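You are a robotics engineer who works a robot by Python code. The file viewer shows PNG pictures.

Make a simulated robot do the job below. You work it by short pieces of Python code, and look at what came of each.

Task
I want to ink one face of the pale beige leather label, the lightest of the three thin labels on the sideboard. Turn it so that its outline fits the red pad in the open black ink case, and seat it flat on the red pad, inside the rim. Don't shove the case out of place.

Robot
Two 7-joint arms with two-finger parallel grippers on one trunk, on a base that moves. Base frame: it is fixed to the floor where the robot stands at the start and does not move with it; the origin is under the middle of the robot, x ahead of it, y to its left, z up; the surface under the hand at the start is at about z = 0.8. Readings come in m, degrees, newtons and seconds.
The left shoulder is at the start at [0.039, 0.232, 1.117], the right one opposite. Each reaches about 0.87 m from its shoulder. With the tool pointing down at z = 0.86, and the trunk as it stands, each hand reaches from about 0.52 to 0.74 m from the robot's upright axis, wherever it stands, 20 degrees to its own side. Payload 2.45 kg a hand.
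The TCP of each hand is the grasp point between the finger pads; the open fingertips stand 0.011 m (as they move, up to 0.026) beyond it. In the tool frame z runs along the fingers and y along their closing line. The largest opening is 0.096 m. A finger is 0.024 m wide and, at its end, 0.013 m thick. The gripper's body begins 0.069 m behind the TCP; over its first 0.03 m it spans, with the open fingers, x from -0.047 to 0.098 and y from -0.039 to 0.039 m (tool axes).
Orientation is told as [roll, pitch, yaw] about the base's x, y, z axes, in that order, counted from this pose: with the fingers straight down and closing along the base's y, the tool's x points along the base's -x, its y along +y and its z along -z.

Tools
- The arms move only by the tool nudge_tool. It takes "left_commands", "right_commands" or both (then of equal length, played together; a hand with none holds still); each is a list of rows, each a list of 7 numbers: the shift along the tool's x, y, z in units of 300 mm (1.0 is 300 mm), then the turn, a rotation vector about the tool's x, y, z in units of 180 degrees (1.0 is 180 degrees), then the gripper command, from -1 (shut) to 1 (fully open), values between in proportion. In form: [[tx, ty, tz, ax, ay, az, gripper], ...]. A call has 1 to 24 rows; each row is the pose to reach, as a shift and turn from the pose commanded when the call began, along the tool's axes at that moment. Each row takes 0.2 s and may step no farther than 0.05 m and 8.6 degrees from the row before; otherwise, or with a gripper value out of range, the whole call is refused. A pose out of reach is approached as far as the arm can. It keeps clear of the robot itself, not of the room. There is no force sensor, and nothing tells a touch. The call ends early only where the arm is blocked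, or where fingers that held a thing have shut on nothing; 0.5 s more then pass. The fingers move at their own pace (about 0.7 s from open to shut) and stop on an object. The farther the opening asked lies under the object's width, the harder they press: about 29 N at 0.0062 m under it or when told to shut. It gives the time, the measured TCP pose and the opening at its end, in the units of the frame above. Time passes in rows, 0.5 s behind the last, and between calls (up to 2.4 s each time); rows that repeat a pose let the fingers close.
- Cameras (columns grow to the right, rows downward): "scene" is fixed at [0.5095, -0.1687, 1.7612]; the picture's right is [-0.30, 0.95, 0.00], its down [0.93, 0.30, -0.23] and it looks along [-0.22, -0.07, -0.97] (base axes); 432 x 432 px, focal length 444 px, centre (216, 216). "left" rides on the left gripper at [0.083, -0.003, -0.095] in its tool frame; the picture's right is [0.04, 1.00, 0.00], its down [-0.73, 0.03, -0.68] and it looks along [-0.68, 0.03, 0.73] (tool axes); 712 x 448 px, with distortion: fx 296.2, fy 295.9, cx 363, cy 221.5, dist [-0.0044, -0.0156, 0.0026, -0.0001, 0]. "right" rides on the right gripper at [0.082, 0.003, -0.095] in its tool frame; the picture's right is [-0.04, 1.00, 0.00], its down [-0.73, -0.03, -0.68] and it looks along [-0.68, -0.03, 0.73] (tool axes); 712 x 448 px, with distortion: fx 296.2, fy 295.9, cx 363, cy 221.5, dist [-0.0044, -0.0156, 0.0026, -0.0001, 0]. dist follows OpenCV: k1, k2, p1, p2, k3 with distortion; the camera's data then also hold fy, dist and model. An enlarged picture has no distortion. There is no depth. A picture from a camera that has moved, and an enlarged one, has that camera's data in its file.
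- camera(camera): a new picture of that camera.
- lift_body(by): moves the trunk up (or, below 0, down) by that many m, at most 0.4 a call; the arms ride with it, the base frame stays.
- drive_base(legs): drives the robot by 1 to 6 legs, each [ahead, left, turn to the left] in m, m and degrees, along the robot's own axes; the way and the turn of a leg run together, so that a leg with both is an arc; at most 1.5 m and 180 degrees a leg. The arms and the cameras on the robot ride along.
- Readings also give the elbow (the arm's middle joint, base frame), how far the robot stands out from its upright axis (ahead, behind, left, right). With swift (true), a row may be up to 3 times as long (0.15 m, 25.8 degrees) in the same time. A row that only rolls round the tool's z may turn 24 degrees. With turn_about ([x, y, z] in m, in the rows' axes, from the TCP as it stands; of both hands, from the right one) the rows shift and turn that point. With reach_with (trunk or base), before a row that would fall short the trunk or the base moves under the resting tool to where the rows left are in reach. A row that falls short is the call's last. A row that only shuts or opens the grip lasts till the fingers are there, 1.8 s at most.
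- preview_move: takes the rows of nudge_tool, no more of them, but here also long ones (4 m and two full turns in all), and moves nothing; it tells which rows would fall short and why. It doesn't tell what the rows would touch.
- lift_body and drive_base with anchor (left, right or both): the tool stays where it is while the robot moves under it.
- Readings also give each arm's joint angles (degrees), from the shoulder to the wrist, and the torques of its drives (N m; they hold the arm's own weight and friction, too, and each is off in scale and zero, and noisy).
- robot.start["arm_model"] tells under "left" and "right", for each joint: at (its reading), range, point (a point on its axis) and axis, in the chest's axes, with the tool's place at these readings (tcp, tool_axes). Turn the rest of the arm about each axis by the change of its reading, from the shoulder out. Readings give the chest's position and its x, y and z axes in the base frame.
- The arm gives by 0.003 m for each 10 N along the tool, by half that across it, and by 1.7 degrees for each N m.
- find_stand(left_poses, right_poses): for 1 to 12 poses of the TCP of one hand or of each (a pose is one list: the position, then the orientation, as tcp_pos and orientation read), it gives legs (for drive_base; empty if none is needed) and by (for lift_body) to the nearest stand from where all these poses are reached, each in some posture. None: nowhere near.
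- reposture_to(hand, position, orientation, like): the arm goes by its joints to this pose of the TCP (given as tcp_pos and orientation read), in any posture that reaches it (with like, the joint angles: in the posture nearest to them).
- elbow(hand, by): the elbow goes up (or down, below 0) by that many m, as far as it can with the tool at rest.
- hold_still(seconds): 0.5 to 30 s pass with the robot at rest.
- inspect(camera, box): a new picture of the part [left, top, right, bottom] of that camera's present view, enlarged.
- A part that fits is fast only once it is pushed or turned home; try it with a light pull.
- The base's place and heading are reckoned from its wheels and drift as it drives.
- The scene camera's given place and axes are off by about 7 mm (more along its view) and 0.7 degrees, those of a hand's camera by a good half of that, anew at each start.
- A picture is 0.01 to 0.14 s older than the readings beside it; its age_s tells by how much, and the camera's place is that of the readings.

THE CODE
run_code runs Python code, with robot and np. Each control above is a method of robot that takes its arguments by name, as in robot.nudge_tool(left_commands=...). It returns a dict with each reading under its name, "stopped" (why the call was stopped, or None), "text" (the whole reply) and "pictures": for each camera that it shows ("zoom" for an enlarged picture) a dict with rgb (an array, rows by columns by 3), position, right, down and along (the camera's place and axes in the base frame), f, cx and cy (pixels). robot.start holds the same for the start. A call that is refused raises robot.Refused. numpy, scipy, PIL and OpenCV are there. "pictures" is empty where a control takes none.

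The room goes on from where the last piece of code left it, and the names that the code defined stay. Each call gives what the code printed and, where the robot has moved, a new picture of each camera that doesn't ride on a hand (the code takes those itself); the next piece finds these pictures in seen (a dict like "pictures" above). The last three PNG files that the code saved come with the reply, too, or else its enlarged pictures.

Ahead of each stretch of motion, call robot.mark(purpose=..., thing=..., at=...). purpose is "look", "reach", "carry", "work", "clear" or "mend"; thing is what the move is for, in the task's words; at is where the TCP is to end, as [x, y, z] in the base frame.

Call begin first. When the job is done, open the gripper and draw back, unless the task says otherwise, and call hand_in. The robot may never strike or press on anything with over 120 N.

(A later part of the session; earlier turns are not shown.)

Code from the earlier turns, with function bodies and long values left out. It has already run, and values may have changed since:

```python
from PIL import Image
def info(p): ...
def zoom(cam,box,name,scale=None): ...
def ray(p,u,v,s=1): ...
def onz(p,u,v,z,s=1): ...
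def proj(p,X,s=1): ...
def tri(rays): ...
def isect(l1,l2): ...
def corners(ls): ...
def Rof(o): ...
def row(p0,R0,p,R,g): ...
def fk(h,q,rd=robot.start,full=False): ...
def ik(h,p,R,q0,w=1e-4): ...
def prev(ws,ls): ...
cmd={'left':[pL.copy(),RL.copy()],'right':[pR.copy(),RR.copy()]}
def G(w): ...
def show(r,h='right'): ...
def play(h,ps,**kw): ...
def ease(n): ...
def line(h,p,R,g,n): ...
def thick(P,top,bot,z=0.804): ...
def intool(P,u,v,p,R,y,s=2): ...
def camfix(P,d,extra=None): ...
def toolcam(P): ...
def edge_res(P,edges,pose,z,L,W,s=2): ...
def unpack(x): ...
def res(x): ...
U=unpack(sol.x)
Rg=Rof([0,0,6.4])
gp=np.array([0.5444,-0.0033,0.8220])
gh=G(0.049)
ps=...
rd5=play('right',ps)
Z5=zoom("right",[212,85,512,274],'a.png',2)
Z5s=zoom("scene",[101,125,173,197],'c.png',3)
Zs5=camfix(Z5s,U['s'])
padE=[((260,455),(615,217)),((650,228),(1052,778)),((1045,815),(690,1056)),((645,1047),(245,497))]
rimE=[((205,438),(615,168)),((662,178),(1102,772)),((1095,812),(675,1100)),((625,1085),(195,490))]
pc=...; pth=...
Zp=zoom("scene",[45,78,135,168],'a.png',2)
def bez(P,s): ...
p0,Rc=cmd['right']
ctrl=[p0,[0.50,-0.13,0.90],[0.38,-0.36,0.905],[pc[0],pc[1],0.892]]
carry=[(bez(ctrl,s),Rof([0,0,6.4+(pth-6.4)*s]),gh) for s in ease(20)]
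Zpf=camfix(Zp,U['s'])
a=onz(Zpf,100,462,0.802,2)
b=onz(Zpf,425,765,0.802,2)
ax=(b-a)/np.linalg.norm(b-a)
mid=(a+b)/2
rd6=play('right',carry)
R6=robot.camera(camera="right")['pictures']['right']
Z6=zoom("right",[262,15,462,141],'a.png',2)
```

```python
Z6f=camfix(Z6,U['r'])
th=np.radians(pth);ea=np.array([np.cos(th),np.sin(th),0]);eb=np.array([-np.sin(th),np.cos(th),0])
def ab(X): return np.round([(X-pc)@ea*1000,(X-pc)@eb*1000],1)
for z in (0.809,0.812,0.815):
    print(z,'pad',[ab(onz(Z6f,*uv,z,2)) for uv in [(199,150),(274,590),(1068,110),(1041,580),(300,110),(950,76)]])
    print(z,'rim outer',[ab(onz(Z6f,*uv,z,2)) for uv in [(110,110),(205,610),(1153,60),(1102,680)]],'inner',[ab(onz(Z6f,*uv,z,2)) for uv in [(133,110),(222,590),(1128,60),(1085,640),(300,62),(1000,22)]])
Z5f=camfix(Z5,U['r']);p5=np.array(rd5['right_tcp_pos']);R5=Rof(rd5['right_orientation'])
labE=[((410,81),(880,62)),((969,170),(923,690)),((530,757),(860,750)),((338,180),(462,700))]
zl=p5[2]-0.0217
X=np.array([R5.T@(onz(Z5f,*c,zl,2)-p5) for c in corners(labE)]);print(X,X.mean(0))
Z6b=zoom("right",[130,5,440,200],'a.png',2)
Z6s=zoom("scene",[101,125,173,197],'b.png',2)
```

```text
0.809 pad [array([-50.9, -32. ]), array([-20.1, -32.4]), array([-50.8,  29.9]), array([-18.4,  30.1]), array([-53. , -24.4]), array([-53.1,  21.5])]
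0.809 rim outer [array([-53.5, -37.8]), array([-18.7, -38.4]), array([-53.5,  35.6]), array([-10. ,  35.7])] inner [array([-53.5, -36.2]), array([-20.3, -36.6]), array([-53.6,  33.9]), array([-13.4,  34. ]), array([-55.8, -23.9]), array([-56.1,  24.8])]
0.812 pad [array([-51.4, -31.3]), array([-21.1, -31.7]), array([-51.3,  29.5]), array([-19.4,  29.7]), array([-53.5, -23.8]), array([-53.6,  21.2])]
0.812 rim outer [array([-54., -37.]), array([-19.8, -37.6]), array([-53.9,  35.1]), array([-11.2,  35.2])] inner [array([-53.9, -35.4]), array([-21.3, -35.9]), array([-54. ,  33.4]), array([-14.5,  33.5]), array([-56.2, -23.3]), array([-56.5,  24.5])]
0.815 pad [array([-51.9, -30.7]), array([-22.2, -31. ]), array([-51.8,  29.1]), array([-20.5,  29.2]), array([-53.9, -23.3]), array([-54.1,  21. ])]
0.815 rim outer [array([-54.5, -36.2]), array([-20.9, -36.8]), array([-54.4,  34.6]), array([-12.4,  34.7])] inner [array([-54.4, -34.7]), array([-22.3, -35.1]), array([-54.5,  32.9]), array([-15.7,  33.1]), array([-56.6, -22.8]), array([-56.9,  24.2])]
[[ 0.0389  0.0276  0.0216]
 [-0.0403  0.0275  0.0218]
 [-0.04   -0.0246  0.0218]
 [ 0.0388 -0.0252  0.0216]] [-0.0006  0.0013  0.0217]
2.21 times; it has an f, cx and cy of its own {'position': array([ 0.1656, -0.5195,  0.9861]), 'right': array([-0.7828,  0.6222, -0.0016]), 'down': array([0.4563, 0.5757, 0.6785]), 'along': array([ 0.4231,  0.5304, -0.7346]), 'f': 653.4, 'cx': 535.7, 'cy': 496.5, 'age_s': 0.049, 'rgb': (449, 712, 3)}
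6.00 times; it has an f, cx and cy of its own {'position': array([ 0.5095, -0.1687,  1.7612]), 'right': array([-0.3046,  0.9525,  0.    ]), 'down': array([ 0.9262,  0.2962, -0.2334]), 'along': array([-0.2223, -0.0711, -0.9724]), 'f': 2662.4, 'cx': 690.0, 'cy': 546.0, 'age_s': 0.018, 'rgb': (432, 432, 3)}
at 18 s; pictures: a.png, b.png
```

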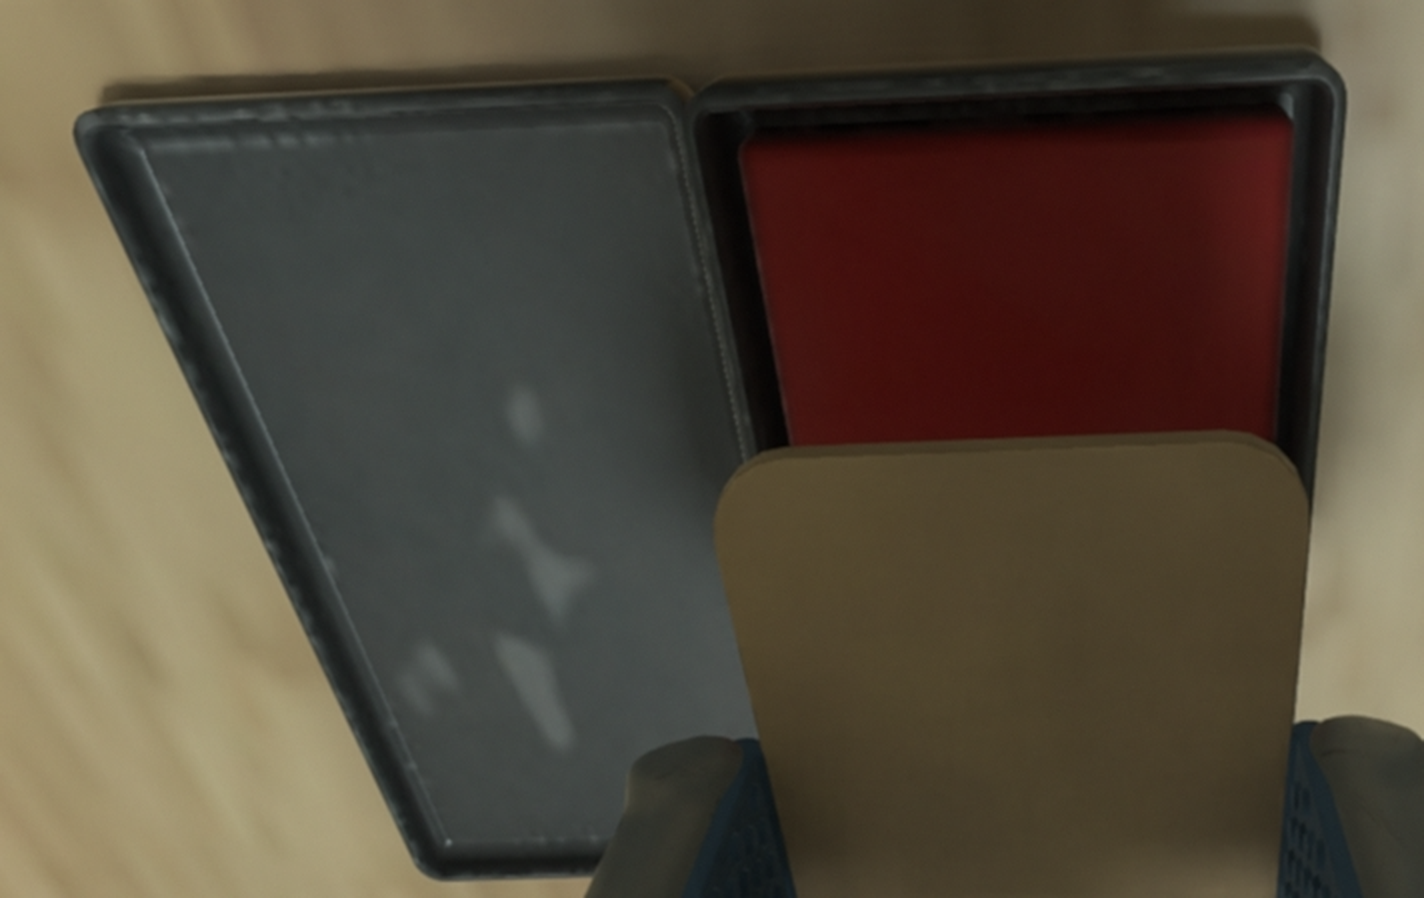

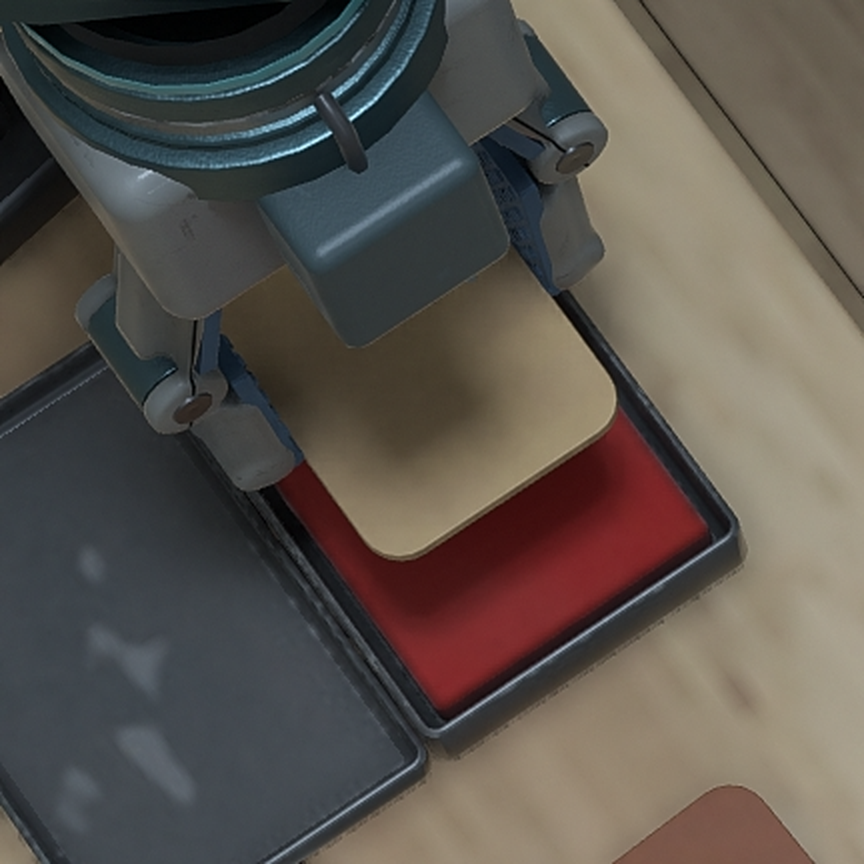

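```python
zl6=Z6['position'][2]-0.0948-0.0225
lab=[ab(onz(Z6f,*uv,zl6,2)) for uv in [(156,740),(188,890),(1094,720),(1084,890),(290,613),(950,587)]];print(lab)
lb=np.mean([l[1] for l in lab[:4]]);la=np.mean([l[0] for l in lab[4:]])+39.8;print('label',la,lb)
Zb=camfix(Z6b,U['r']);print('lid',[ab(onz(Zb,*uv,0.808,2)) for uv in [(78,150),(412,855),(445,882),(595,879)]])
da,db=-3.0-la,-1.0-lb;print(da,db)
p0,Rp=cmd['right']
tp=p0+ea*da/1000+eb*db/1000;tp[2]=0.846;print(tp)
robot.mark(purpose="carry",thing="pale beige leather label",at=[float(tp[0]),float(tp[1]),0.838])
rd7=play('right',line('right',tp,Rp,gh,5))
Z7=zoom("right",[192,55,522,263],'a.png',2)
Z7s=zoom("scene",[101,125,173,197],'b.png',2)
```

```text
[array([-32.9, -26.9]), array([-23.8, -27. ]), array([-31.9,  25.4]), array([-21.7,  25.7]), array([-39.6, -18.1]), array([-39.5,  17.2])]
label 0.25 -0.7000000000000002
lid [array([ -55. , -107.1]), array([  43.6, -106.9]), array([  49.3, -103.5]), array([ 49.6, -78.3])]
-3.25 -0.2999999999999998
[ 0.2143 -0.4582  0.846 ]
t 19.9 stopped None tcp [0.2162, -0.457, 0.8462] [0.0, 0.2, 53.8] w 0.053 
 q [87.2, 115.2, -98.3, 138.8, 80.2, -77.3, -29.3] tau [-1.3, 0.92, 6.96, 1.47, 0.08, -0.06, 0.22] chest [0.0214, -0.0023, 1.1177] base [0.0012, 0.0039, -0.2]
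2.13 times; it has an f, cx and cy of its own {'position': array([ 0.1652, -0.5225,  0.9404]), 'right': array([-0.7815,  0.6239, -0.0014]), 'down': array([0.458 , 0.5753, 0.6777]), 'along': array([ 0.4236,  0.529 , -0.7354]), 'f': 631.0, 'cx': 369.0, 'cy': 360.6, 'age_s': 0.033, 'rgb': (449, 712, 3)}
6.00 times; it has an f, cx and cy of its own {'position': array([ 0.5095, -0.1687,  1.7612]), 'right': array([-0.3046,  0.9525,  0.    ]), 'down': array([ 0.9262,  0.2962, -0.2334]), 'along': array([-0.2223, -0.0711, -0.9724]), 'f': 2662.4, 'cx': 690.0, 'cy': 546.0, 'age_s': 0.035, 'rgb': (432, 432, 3)}
at 20 s; pictures: scene, a.png, b.png
```

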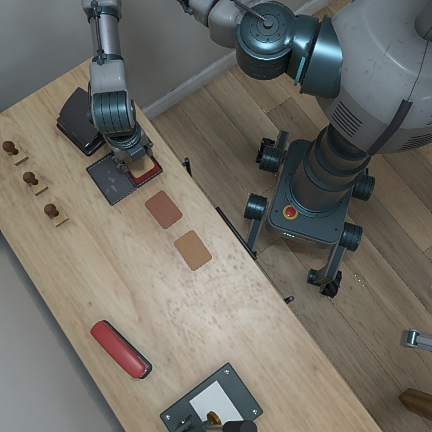

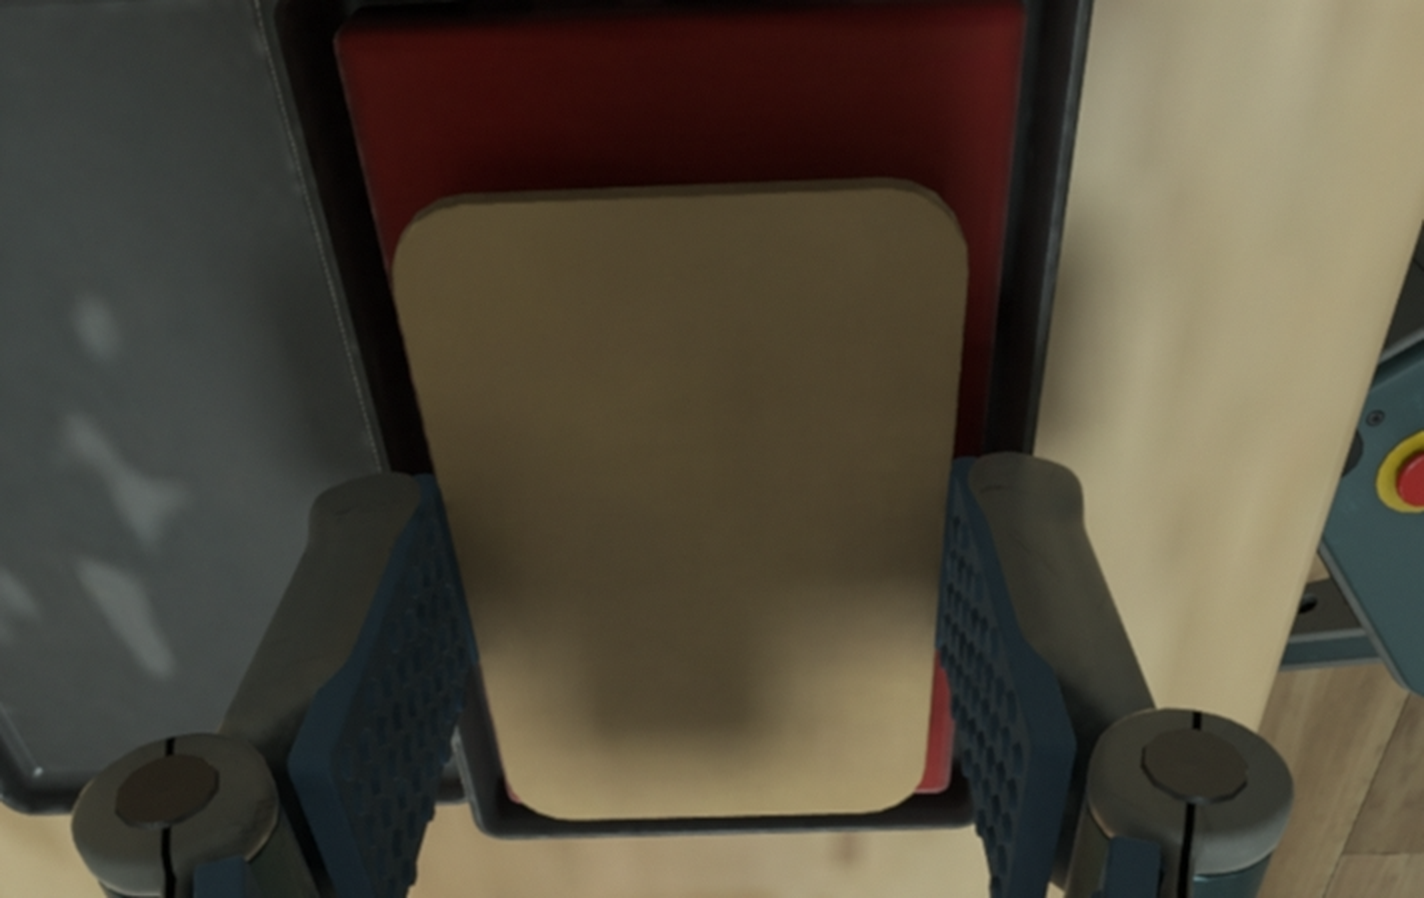

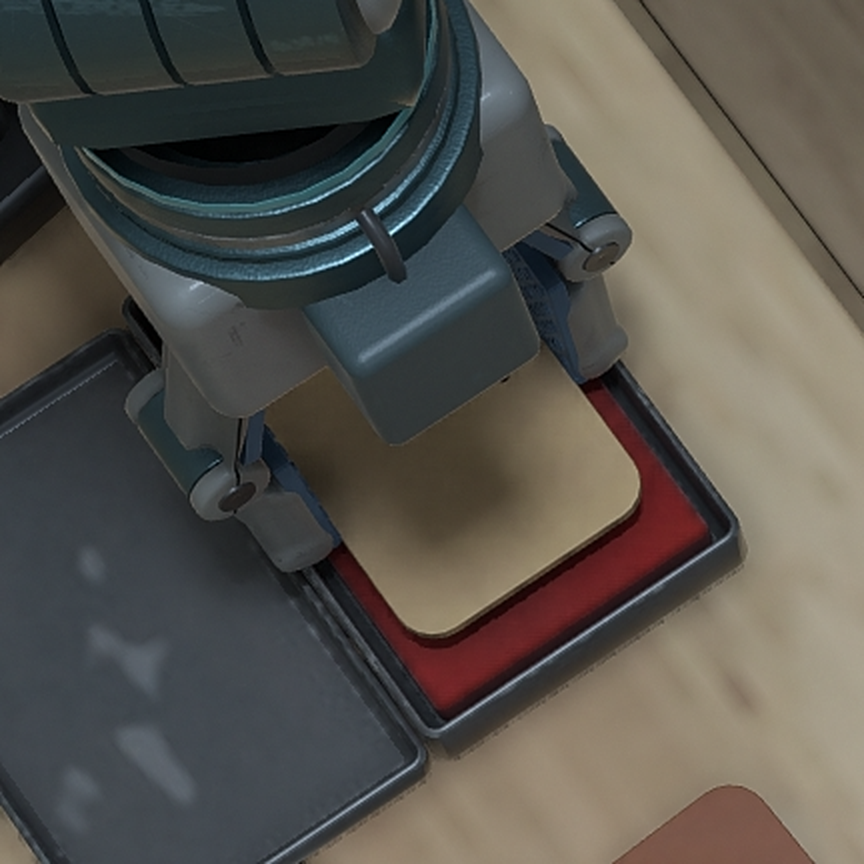

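```python
Z7f=camfix(Z7,U['r']);zl7=Z7['position'][2]-0.0948-0.0225;print(zl7)
print('label',[ab(onz(Z7f,*uv,zl7,2)) for uv in [(395,300),(506,765),(968,290),(926,755),(470,204),(880,188),(570,820),(860,814)]])
for z in (0.808,0.810,0.812,0.814,0.816):
    print(z,'pad',[ab(onz(Z7f,*uv,z,2)) for uv in [(339,65),(386,265),(506,785),(1021,40),(983,450),(950,775),(420,28),(950,10),(935,793)]])
    print('    rim',[ab(onz(Z7f,*uv,z,2)) for uv in [(260,10),(384,465),(470,810),(1094,10),(1035,445),(520,839),(940,829)]])
```

```text
0.8231
label [array([-33.9, -28.7]), array([ 26.2, -28.5]), array([-32.7,  24.1]), array([26.6, 23.6]), array([-42.3, -20.1]), array([-42.2,  15.7]), array([ 36.4, -21.9]), array([36.8, 15.7])]
0.808 pad [array([-50.1, -33.4]), array([-31.2, -33.4]), array([ 44.7, -33.7]), array([-49.5,  29.6]), array([-7. , 29.8]), array([45.3, 29.7]), array([-52.8, -25.2]), array([-52.2,  22.9]), array([48.9, 27.8])]
    rim [array([-54.9, -39.3]), array([ -7.9, -39. ]), array([ 49.7, -39.8]), array([-51.7,  35.9]), array([-7.4, 35.7]), array([ 56.2, -33.5]), array([56.5, 29. ])]
0.81 pad [array([-50.6, -32.7]), array([-32. , -32.8]), array([ 42.7, -33.1]), array([-50. ,  29.2]), array([-8.2, 29.4]), array([43.3, 29.3]), array([-53.3, -24.7]), array([-52.7,  22.6]), array([46.8, 27.4])]
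    rim [array([-55.3, -38.6]), array([ -9.1, -38.3]), array([ 47.6, -39.1]), array([-52.1,  35.4]), array([-8.6, 35.2]), array([ 54. , -32.9]), array([54.3, 28.6])]
0.812 pad [array([-51.1, -32.1]), array([-32.8, -32.1]), array([ 40.7, -32.5]), array([-50.5,  28.8]), array([-9.4, 29. ]), array([41.3, 28.9]), array([-53.7, -24.2]), array([-53.2,  22.4]), array([44.7, 27.1])]
    rim [array([-55.8, -37.9]), array([-10.2, -37.6]), array([ 45.5, -38.4]), array([-52.6,  34.9]), array([-9.7, 34.7]), array([ 51.8, -32.3]), array([52.2, 28.2])]
0.814 pad [array([-51.6, -31.5]), array([-33.6, -31.5]), array([ 38.7, -31.9]), array([-51. ,  28.4]), array([-10.5,  28.7]), array([39.3, 28.5]), array([-54.2, -23.7]), array([-53.6,  22.1]), array([42.7, 26.7])]
    rim [array([-56.2, -37.2]), array([-11.4, -36.9]), array([ 43.4, -37.7]), array([-53.1,  34.4]), array([-10.9,  34.2]), array([ 49.7, -31.7]), array([50. , 27.9])]
0.816 pad [array([-52.1, -30.9]), array([-34.4, -30.9]), array([ 36.7, -31.3]), array([-51.5,  28.1]), array([-11.7,  28.3]), array([37.3, 28.1]), array([-54.7, -23.3]), array([-54.1,  21.8]), array([40.6, 26.4])]
    rim [array([-56.6, -36.5]), array([-12.6, -36.2]), array([ 41.4, -37. ]), array([-53.6,  34. ]), array([-12.1,  33.8]), array([ 47.5, -31.1]), array([47.8, 27.5])]
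at 20 s; pictures: none, as the robot has not moved
```

```python
tp2=cmd['right'][0]+eb*0.0005;tp2[2]=0.8375
robot.mark(purpose="carry",thing="pale beige leather label",at=tp2.tolist())
rd8=play('right',line('right',tp2,Rp,gh,3))
Z8=zoom("right",[192,55,522,263],'a.png',2)
Z8s=zoom("scene",[101,125,173,197],'b.png',2)
```

```text
t 20.7 stopped None tcp [0.2157, -0.4582, 0.8395] [-0.2, 0.2, 53.8] w 0.053 
 q [86.5, 115.0, -99.2, 138.7, 79.1, -76.1, -29.0] tau [-2.31, -0.65, 4.53, 1.16, 0.24, 0.25, 0.28] chest [0.0213, -0.002, 1.1178] base [0.0012, 0.0039, -0.2]
2.13 times; it has an f, cx and cy of its own {'position': array([ 0.1635, -0.522 ,  0.9364]), 'right': array([-0.782 ,  0.6232, -0.0026]), 'down': array([0.4572, 0.5765, 0.6772]), 'along': array([ 0.4236,  0.5284, -0.7357]), 'f': 631.0, 'cx': 369.0, 'cy': 360.6, 'age_s': 0.05, 'rgb': (449, 712, 3)}
6.00 times; it has an f, cx and cy of its own {'position': array([ 0.5095, -0.1687,  1.7612]), 'right': array([-0.3046,  0.9525,  0.    ]), 'down': array([ 0.9262,  0.2962, -0.2334]), 'along': array([-0.2223, -0.0711, -0.9724]), 'f': 2662.4, 'cx': 690.0, 'cy': 546.0, 'age_s': 0.019, 'rgb': (432, 432, 3)}
at 21 s; pictures: scene, a.png, b.png
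```

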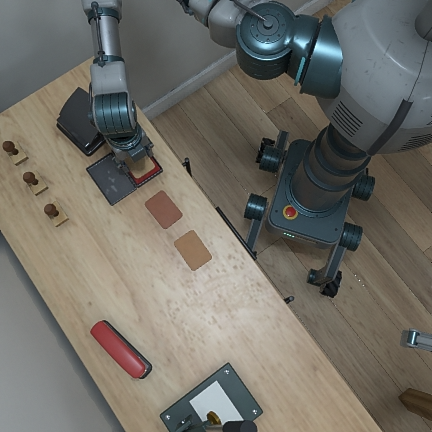

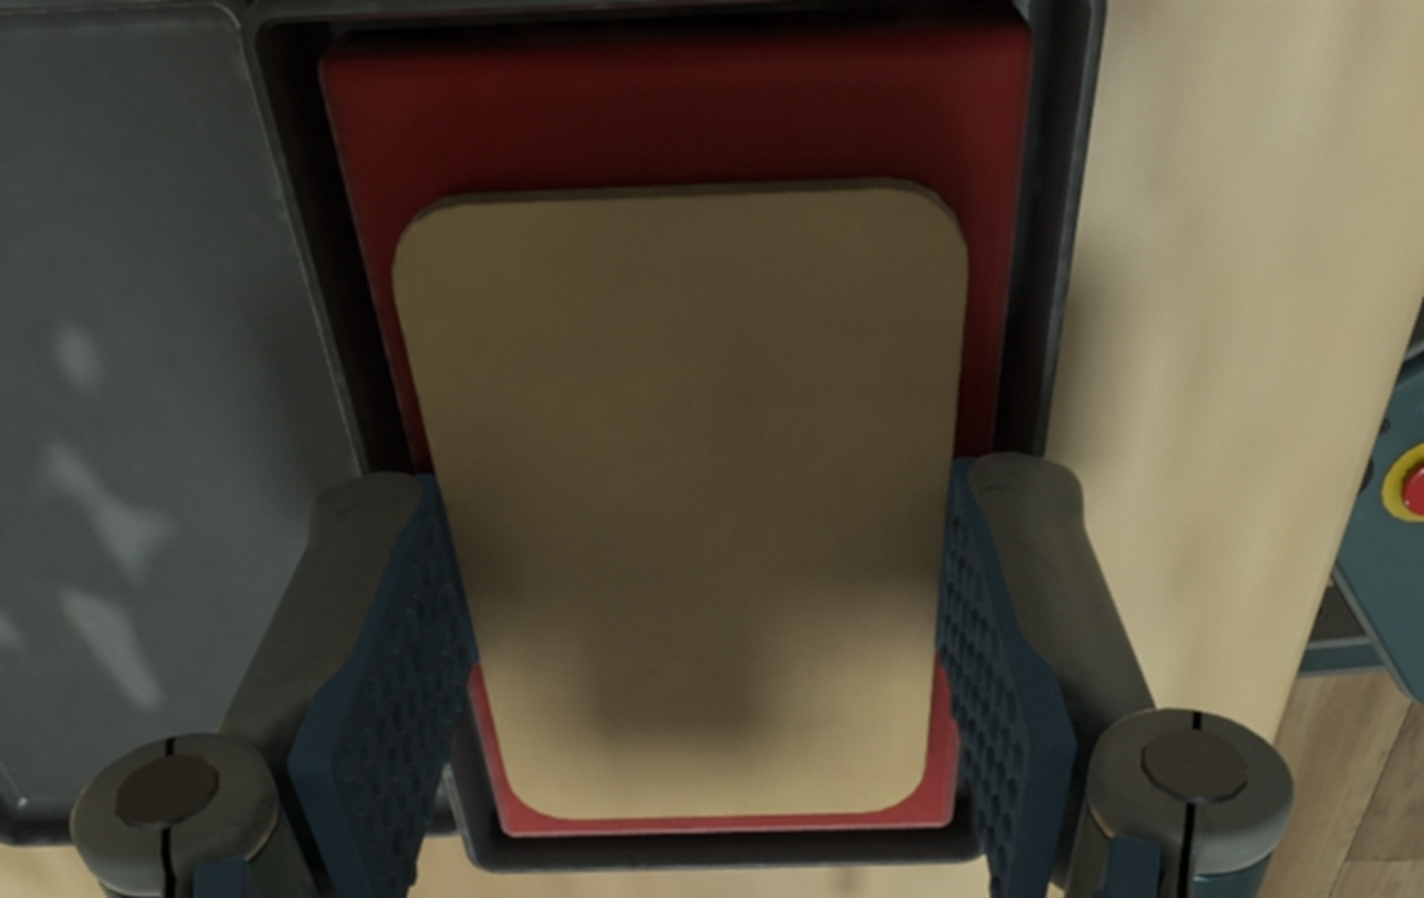

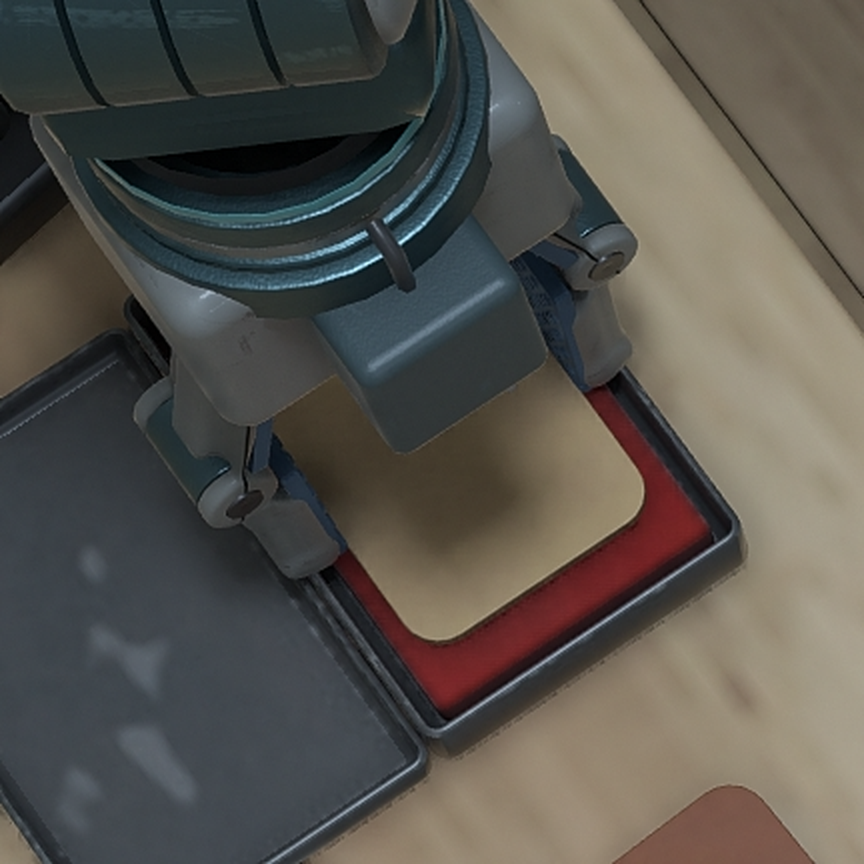

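```python
robot.mark(purpose="clear",thing="pale beige leather label",at=[float(tp2[0]),float(tp2[1]),0.839])
q=tp2+[0,0,0.0015]
rd9=play('right',[(q,Rp,G(w)) for w in (0.054,0.058,0.063)])
Z9=zoom("right",[192,45,522,253],'a.png',2)
Z9s=zoom("scene",[101,125,173,197],'b.png',2)
```

```text
t 21.7 stopped None tcp [0.2159, -0.4572, 0.8386] [0.0, 0.3, 53.8] w 0.0628 
 q [86.4, 114.9, -99.3, 138.7, 79.1, -76.0, -28.9] tau [-0.82, 0.22, 6.48, 1.42, -0.05, 0.11, 0.31] chest [0.0214, -0.0022, 1.1177] base [0.0012, 0.0039, -0.2]
2.13 times; it has an f, cx and cy of its own {'position': array([ 0.1621, -0.521 ,  0.9334]), 'right': array([-0.7824,  0.6227,  0.0002]), 'down': array([0.459 , 0.5766, 0.676 ]), 'along': array([ 0.4208,  0.529 , -0.737 ]), 'f': 629.8, 'cx': 369.1, 'cy': 382.0, 'age_s': 0.05, 'rgb': (449, 712, 3)}
6.00 times; it has an f, cx and cy of its own {'position': array([ 0.5095, -0.1687,  1.7612]), 'right': array([-0.3046,  0.9525,  0.    ]), 'down': array([ 0.9262,  0.2962, -0.2334]), 'along': array([-0.2223, -0.0711, -0.9724]), 'f': 2662.4, 'cx': 690.0, 'cy': 546.0, 'age_s': 0.019, 'rgb': (432, 432, 3)}
at 22 s; pictures: scene, a.png, b.png
```

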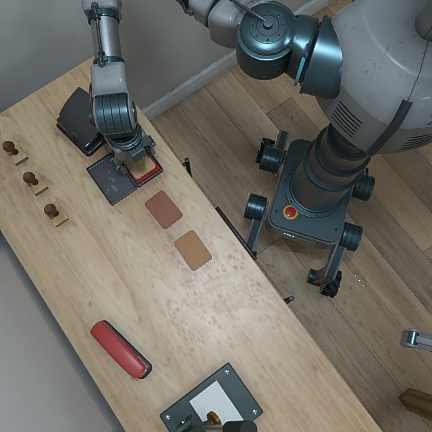

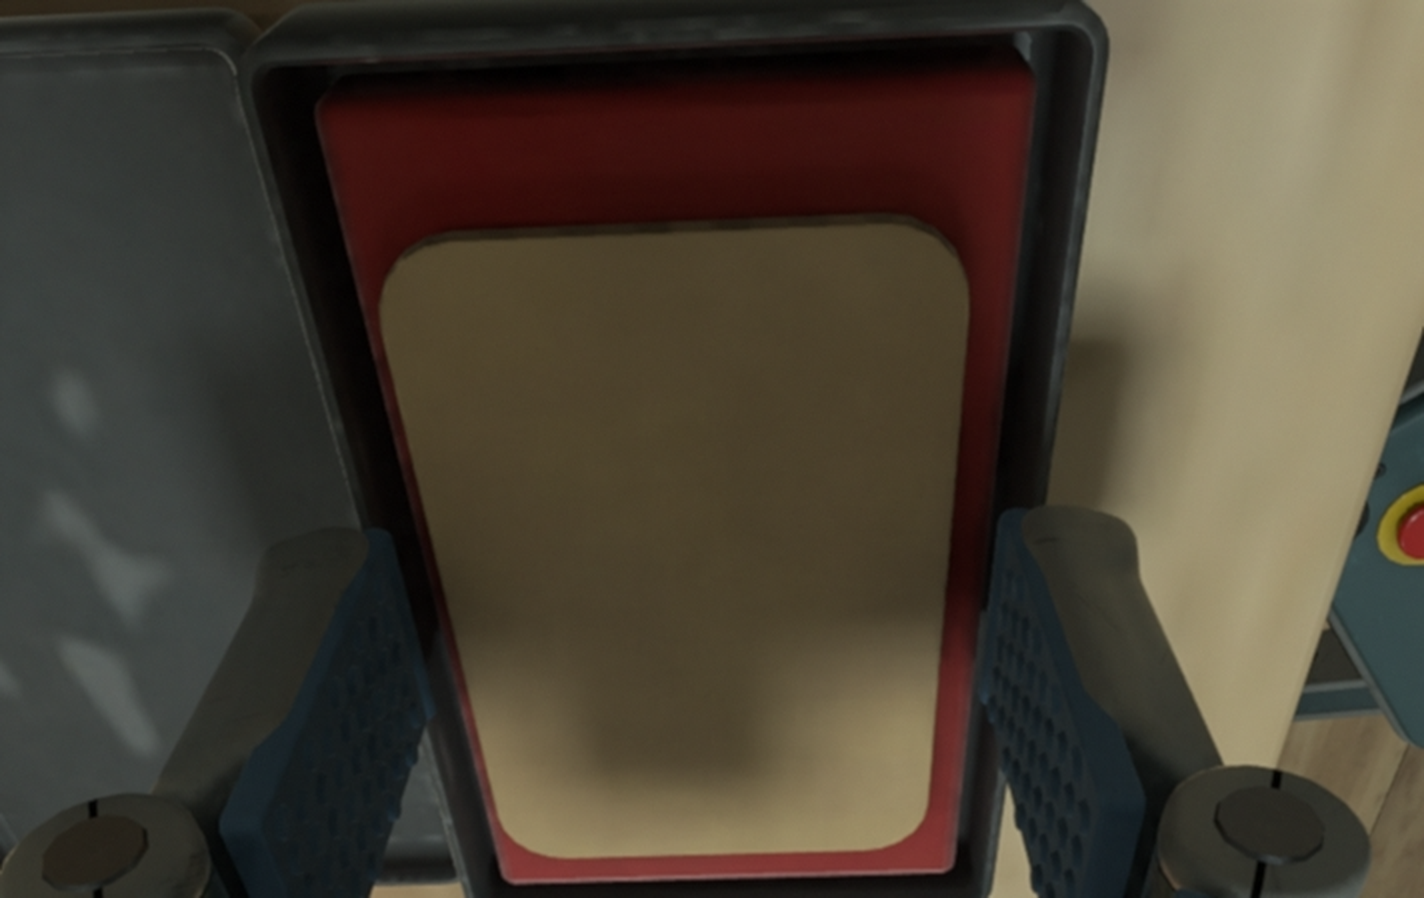

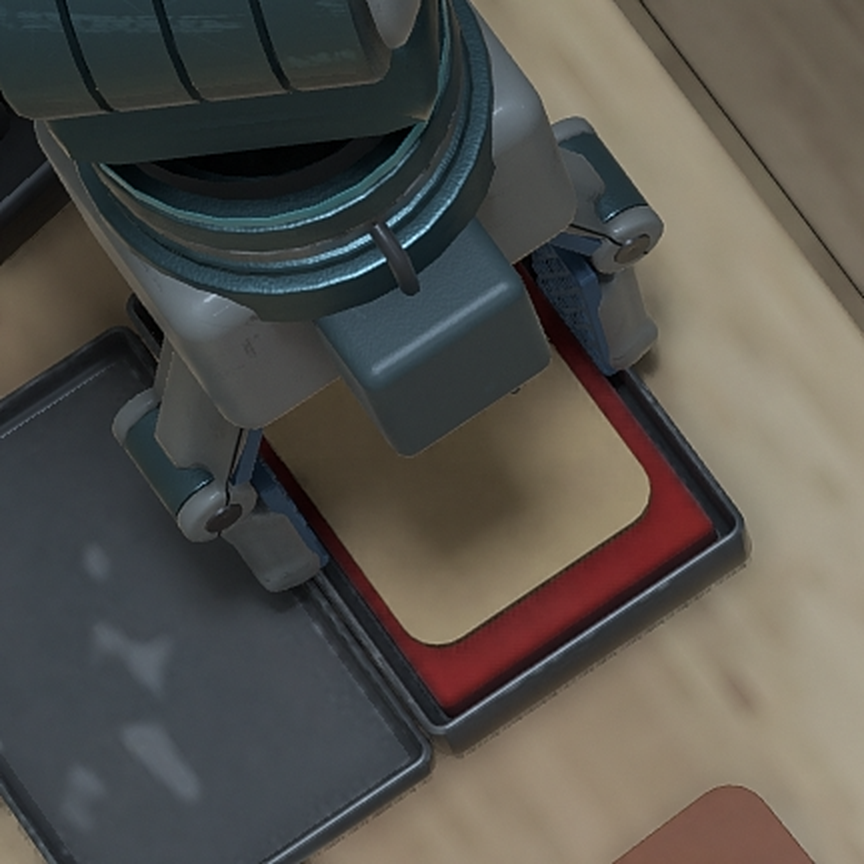

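```python
up=q+[0,0,0.125]
robot.mark(purpose="clear",thing="pale beige leather label",at=up.tolist())
ps=line('right',up,Rp,1,7)
ps=[(p,R,g) for (p,R,_),g in zip(ps,[G(0.063),G(0.063),G(0.08),1,1,1,1])]
rd10=play('right',ps)
Z10=zoom("right",[252,0,452,126],'a.png',2)
Z10s=zoom("scene",[101,125,173,197],'b.png',2)
Z9f=camfix(Z9,U['r'])
E9=[((460,240),(880,223)),((969,320),(929,800)),((570,859),(860,850)),((383,335),(496,800))]
for z in (0.812,0.814,0.816):
    X=np.array([onz(Z9f,*c,z,2) for c in corners(E9)]);e=X[1]-X[0]+X[2]-X[3]
    print(z,ab(X.mean(0)),[round(np.linalg.norm(X[i]-X[(i+1)%4]),4) for i in range(4)],np.degrees(np.arctan2(e[1],e[0])))
P9=[((400,85),(950,62)),((1033,100),(955,850)),((530,884),(930,874)),((317,125),(501,860))]
for z in (0.810,0.812):
    X=np.array([onz(Z9f,*c,z,2) for c in corners(P9)]);e=X[1]-X[0]+X[2]-X[3]
    print('pad',z,ab(X.mean(0)),[round(np.linalg.norm(X[i]-X[(i+1)%4]),4) for i in range(4)],np.degrees(np.arctan2(e[1],e[0])))
```

```text
t 23.5 stopped None tcp [0.2128, -0.4574, 0.9632] [0.0, 0.2, 53.8] w 0.0955 
 q [93.8, 116.9, -76.9, 139.3, 99.4, -97.2, -30.6] tau [-1.66, -1.83, 7.05, -1.8, 0.04, 0.06, 0.34] chest [0.0214, -0.0021, 1.1177] base [0.0012, 0.0039, -0.2]
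3.46 times; it has an f, cx and cy of its own {'position': array([ 0.163 , -0.5218,  1.0578]), 'right': array([-0.7828,  0.6223,  0.0009]), 'down': array([0.4576, 0.5747, 0.6784]), 'along': array([ 0.4216,  0.5315, -0.7346]), 'f': 1024.8, 'cx': 394.7, 'cy': 780.8, 'age_s': 0.05, 'rgb': (449, 712, 3)}
6.00 times; it has an f, cx and cy of its own {'position': array([ 0.5095, -0.1687,  1.7612]), 'right': array([-0.3046,  0.9525,  0.    ]), 'down': array([ 0.9262,  0.2962, -0.2334]), 'along': array([-0.2223, -0.0711, -0.9724]), 'f': 2662.4, 'cx': 690.0, 'cy': 546.0, 'age_s': 0.019, 'rgb': (432, 432, 3)}
0.812 [-1.9  0.7] [np.float64(0.081), np.float64(0.0554), np.float64(0.0814), np.float64(0.0557)] 53.98125154233024
0.814 [-3.2  0.8] [np.float64(0.0797), np.float64(0.0544), np.float64(0.08), np.float64(0.0548)] 53.981251542330256
0.816 [-4.6  0.9] [np.float64(0.0783), np.float64(0.0535), np.float64(0.0786), np.float64(0.0538)] 53.98125154233026
pad 0.81 [-4.5  1.9] [np.float64(0.1006), np.float64(0.0617), np.float64(0.1006), np.float64(0.062)] 54.02898825916696
pad 0.812 [-5.8  2. ] [np.float64(0.0989), np.float64(0.0607), np.float64(0.0989), np.float64(0.0609)] 54.02898825916695
at 24 s; pictures: scene, a.png, b.png
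```

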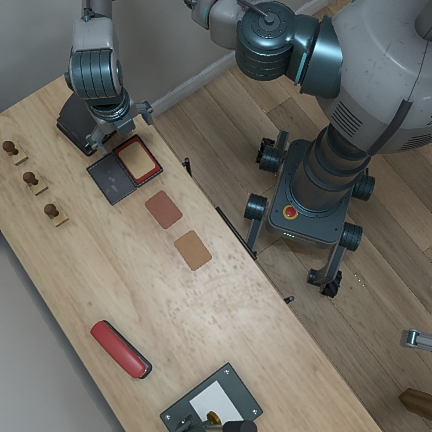

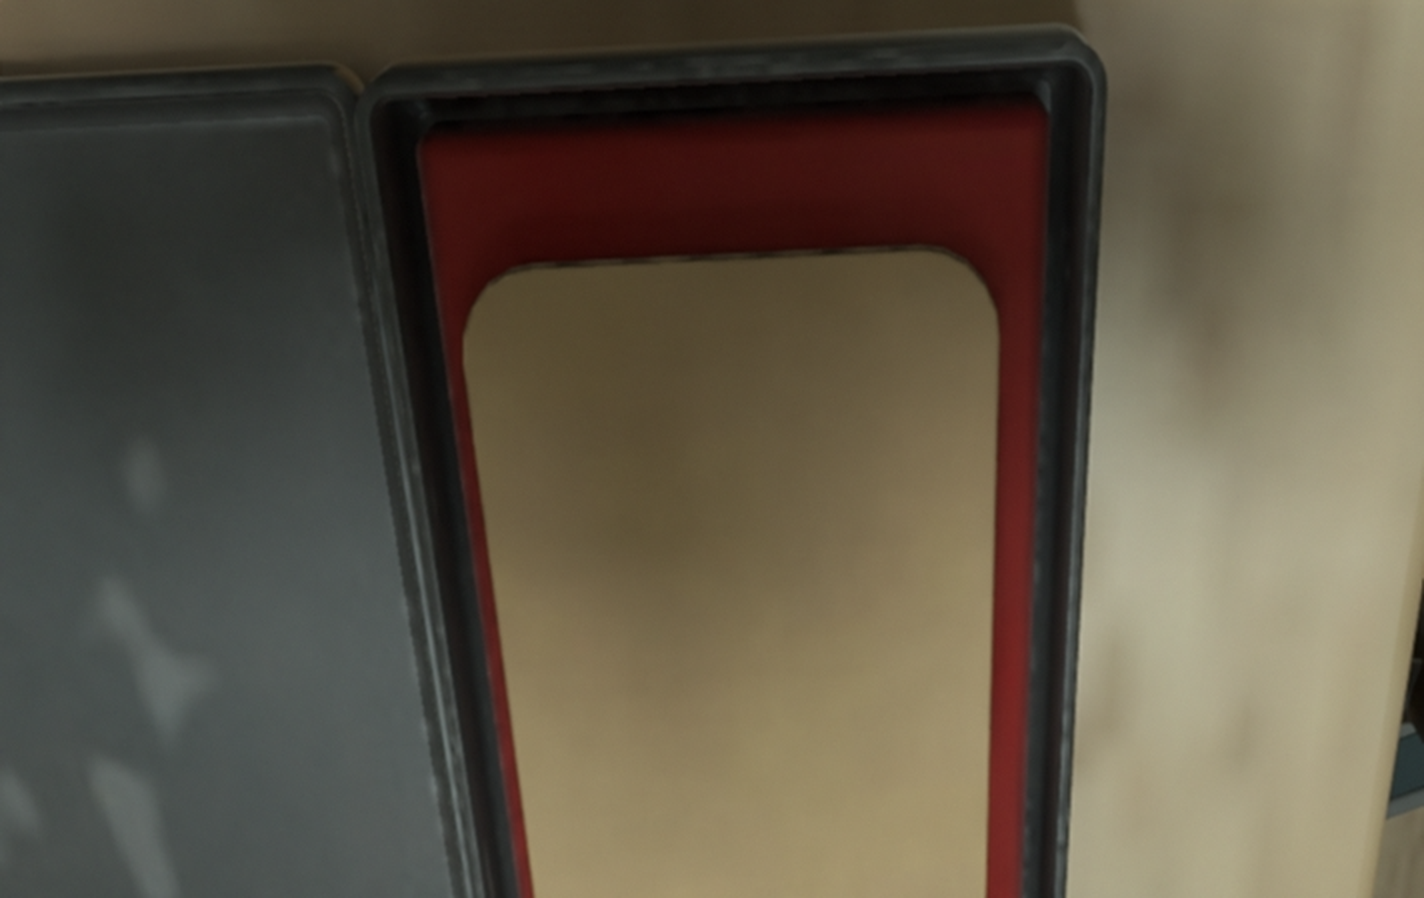

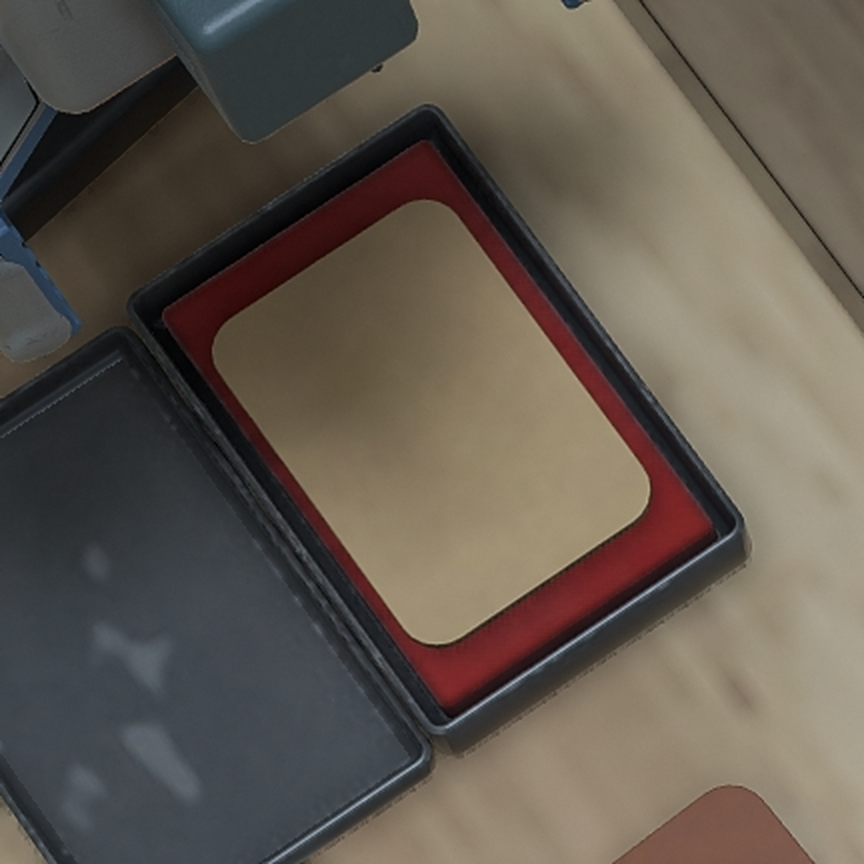

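Request:
hand_in()

```text
Handed in.
```

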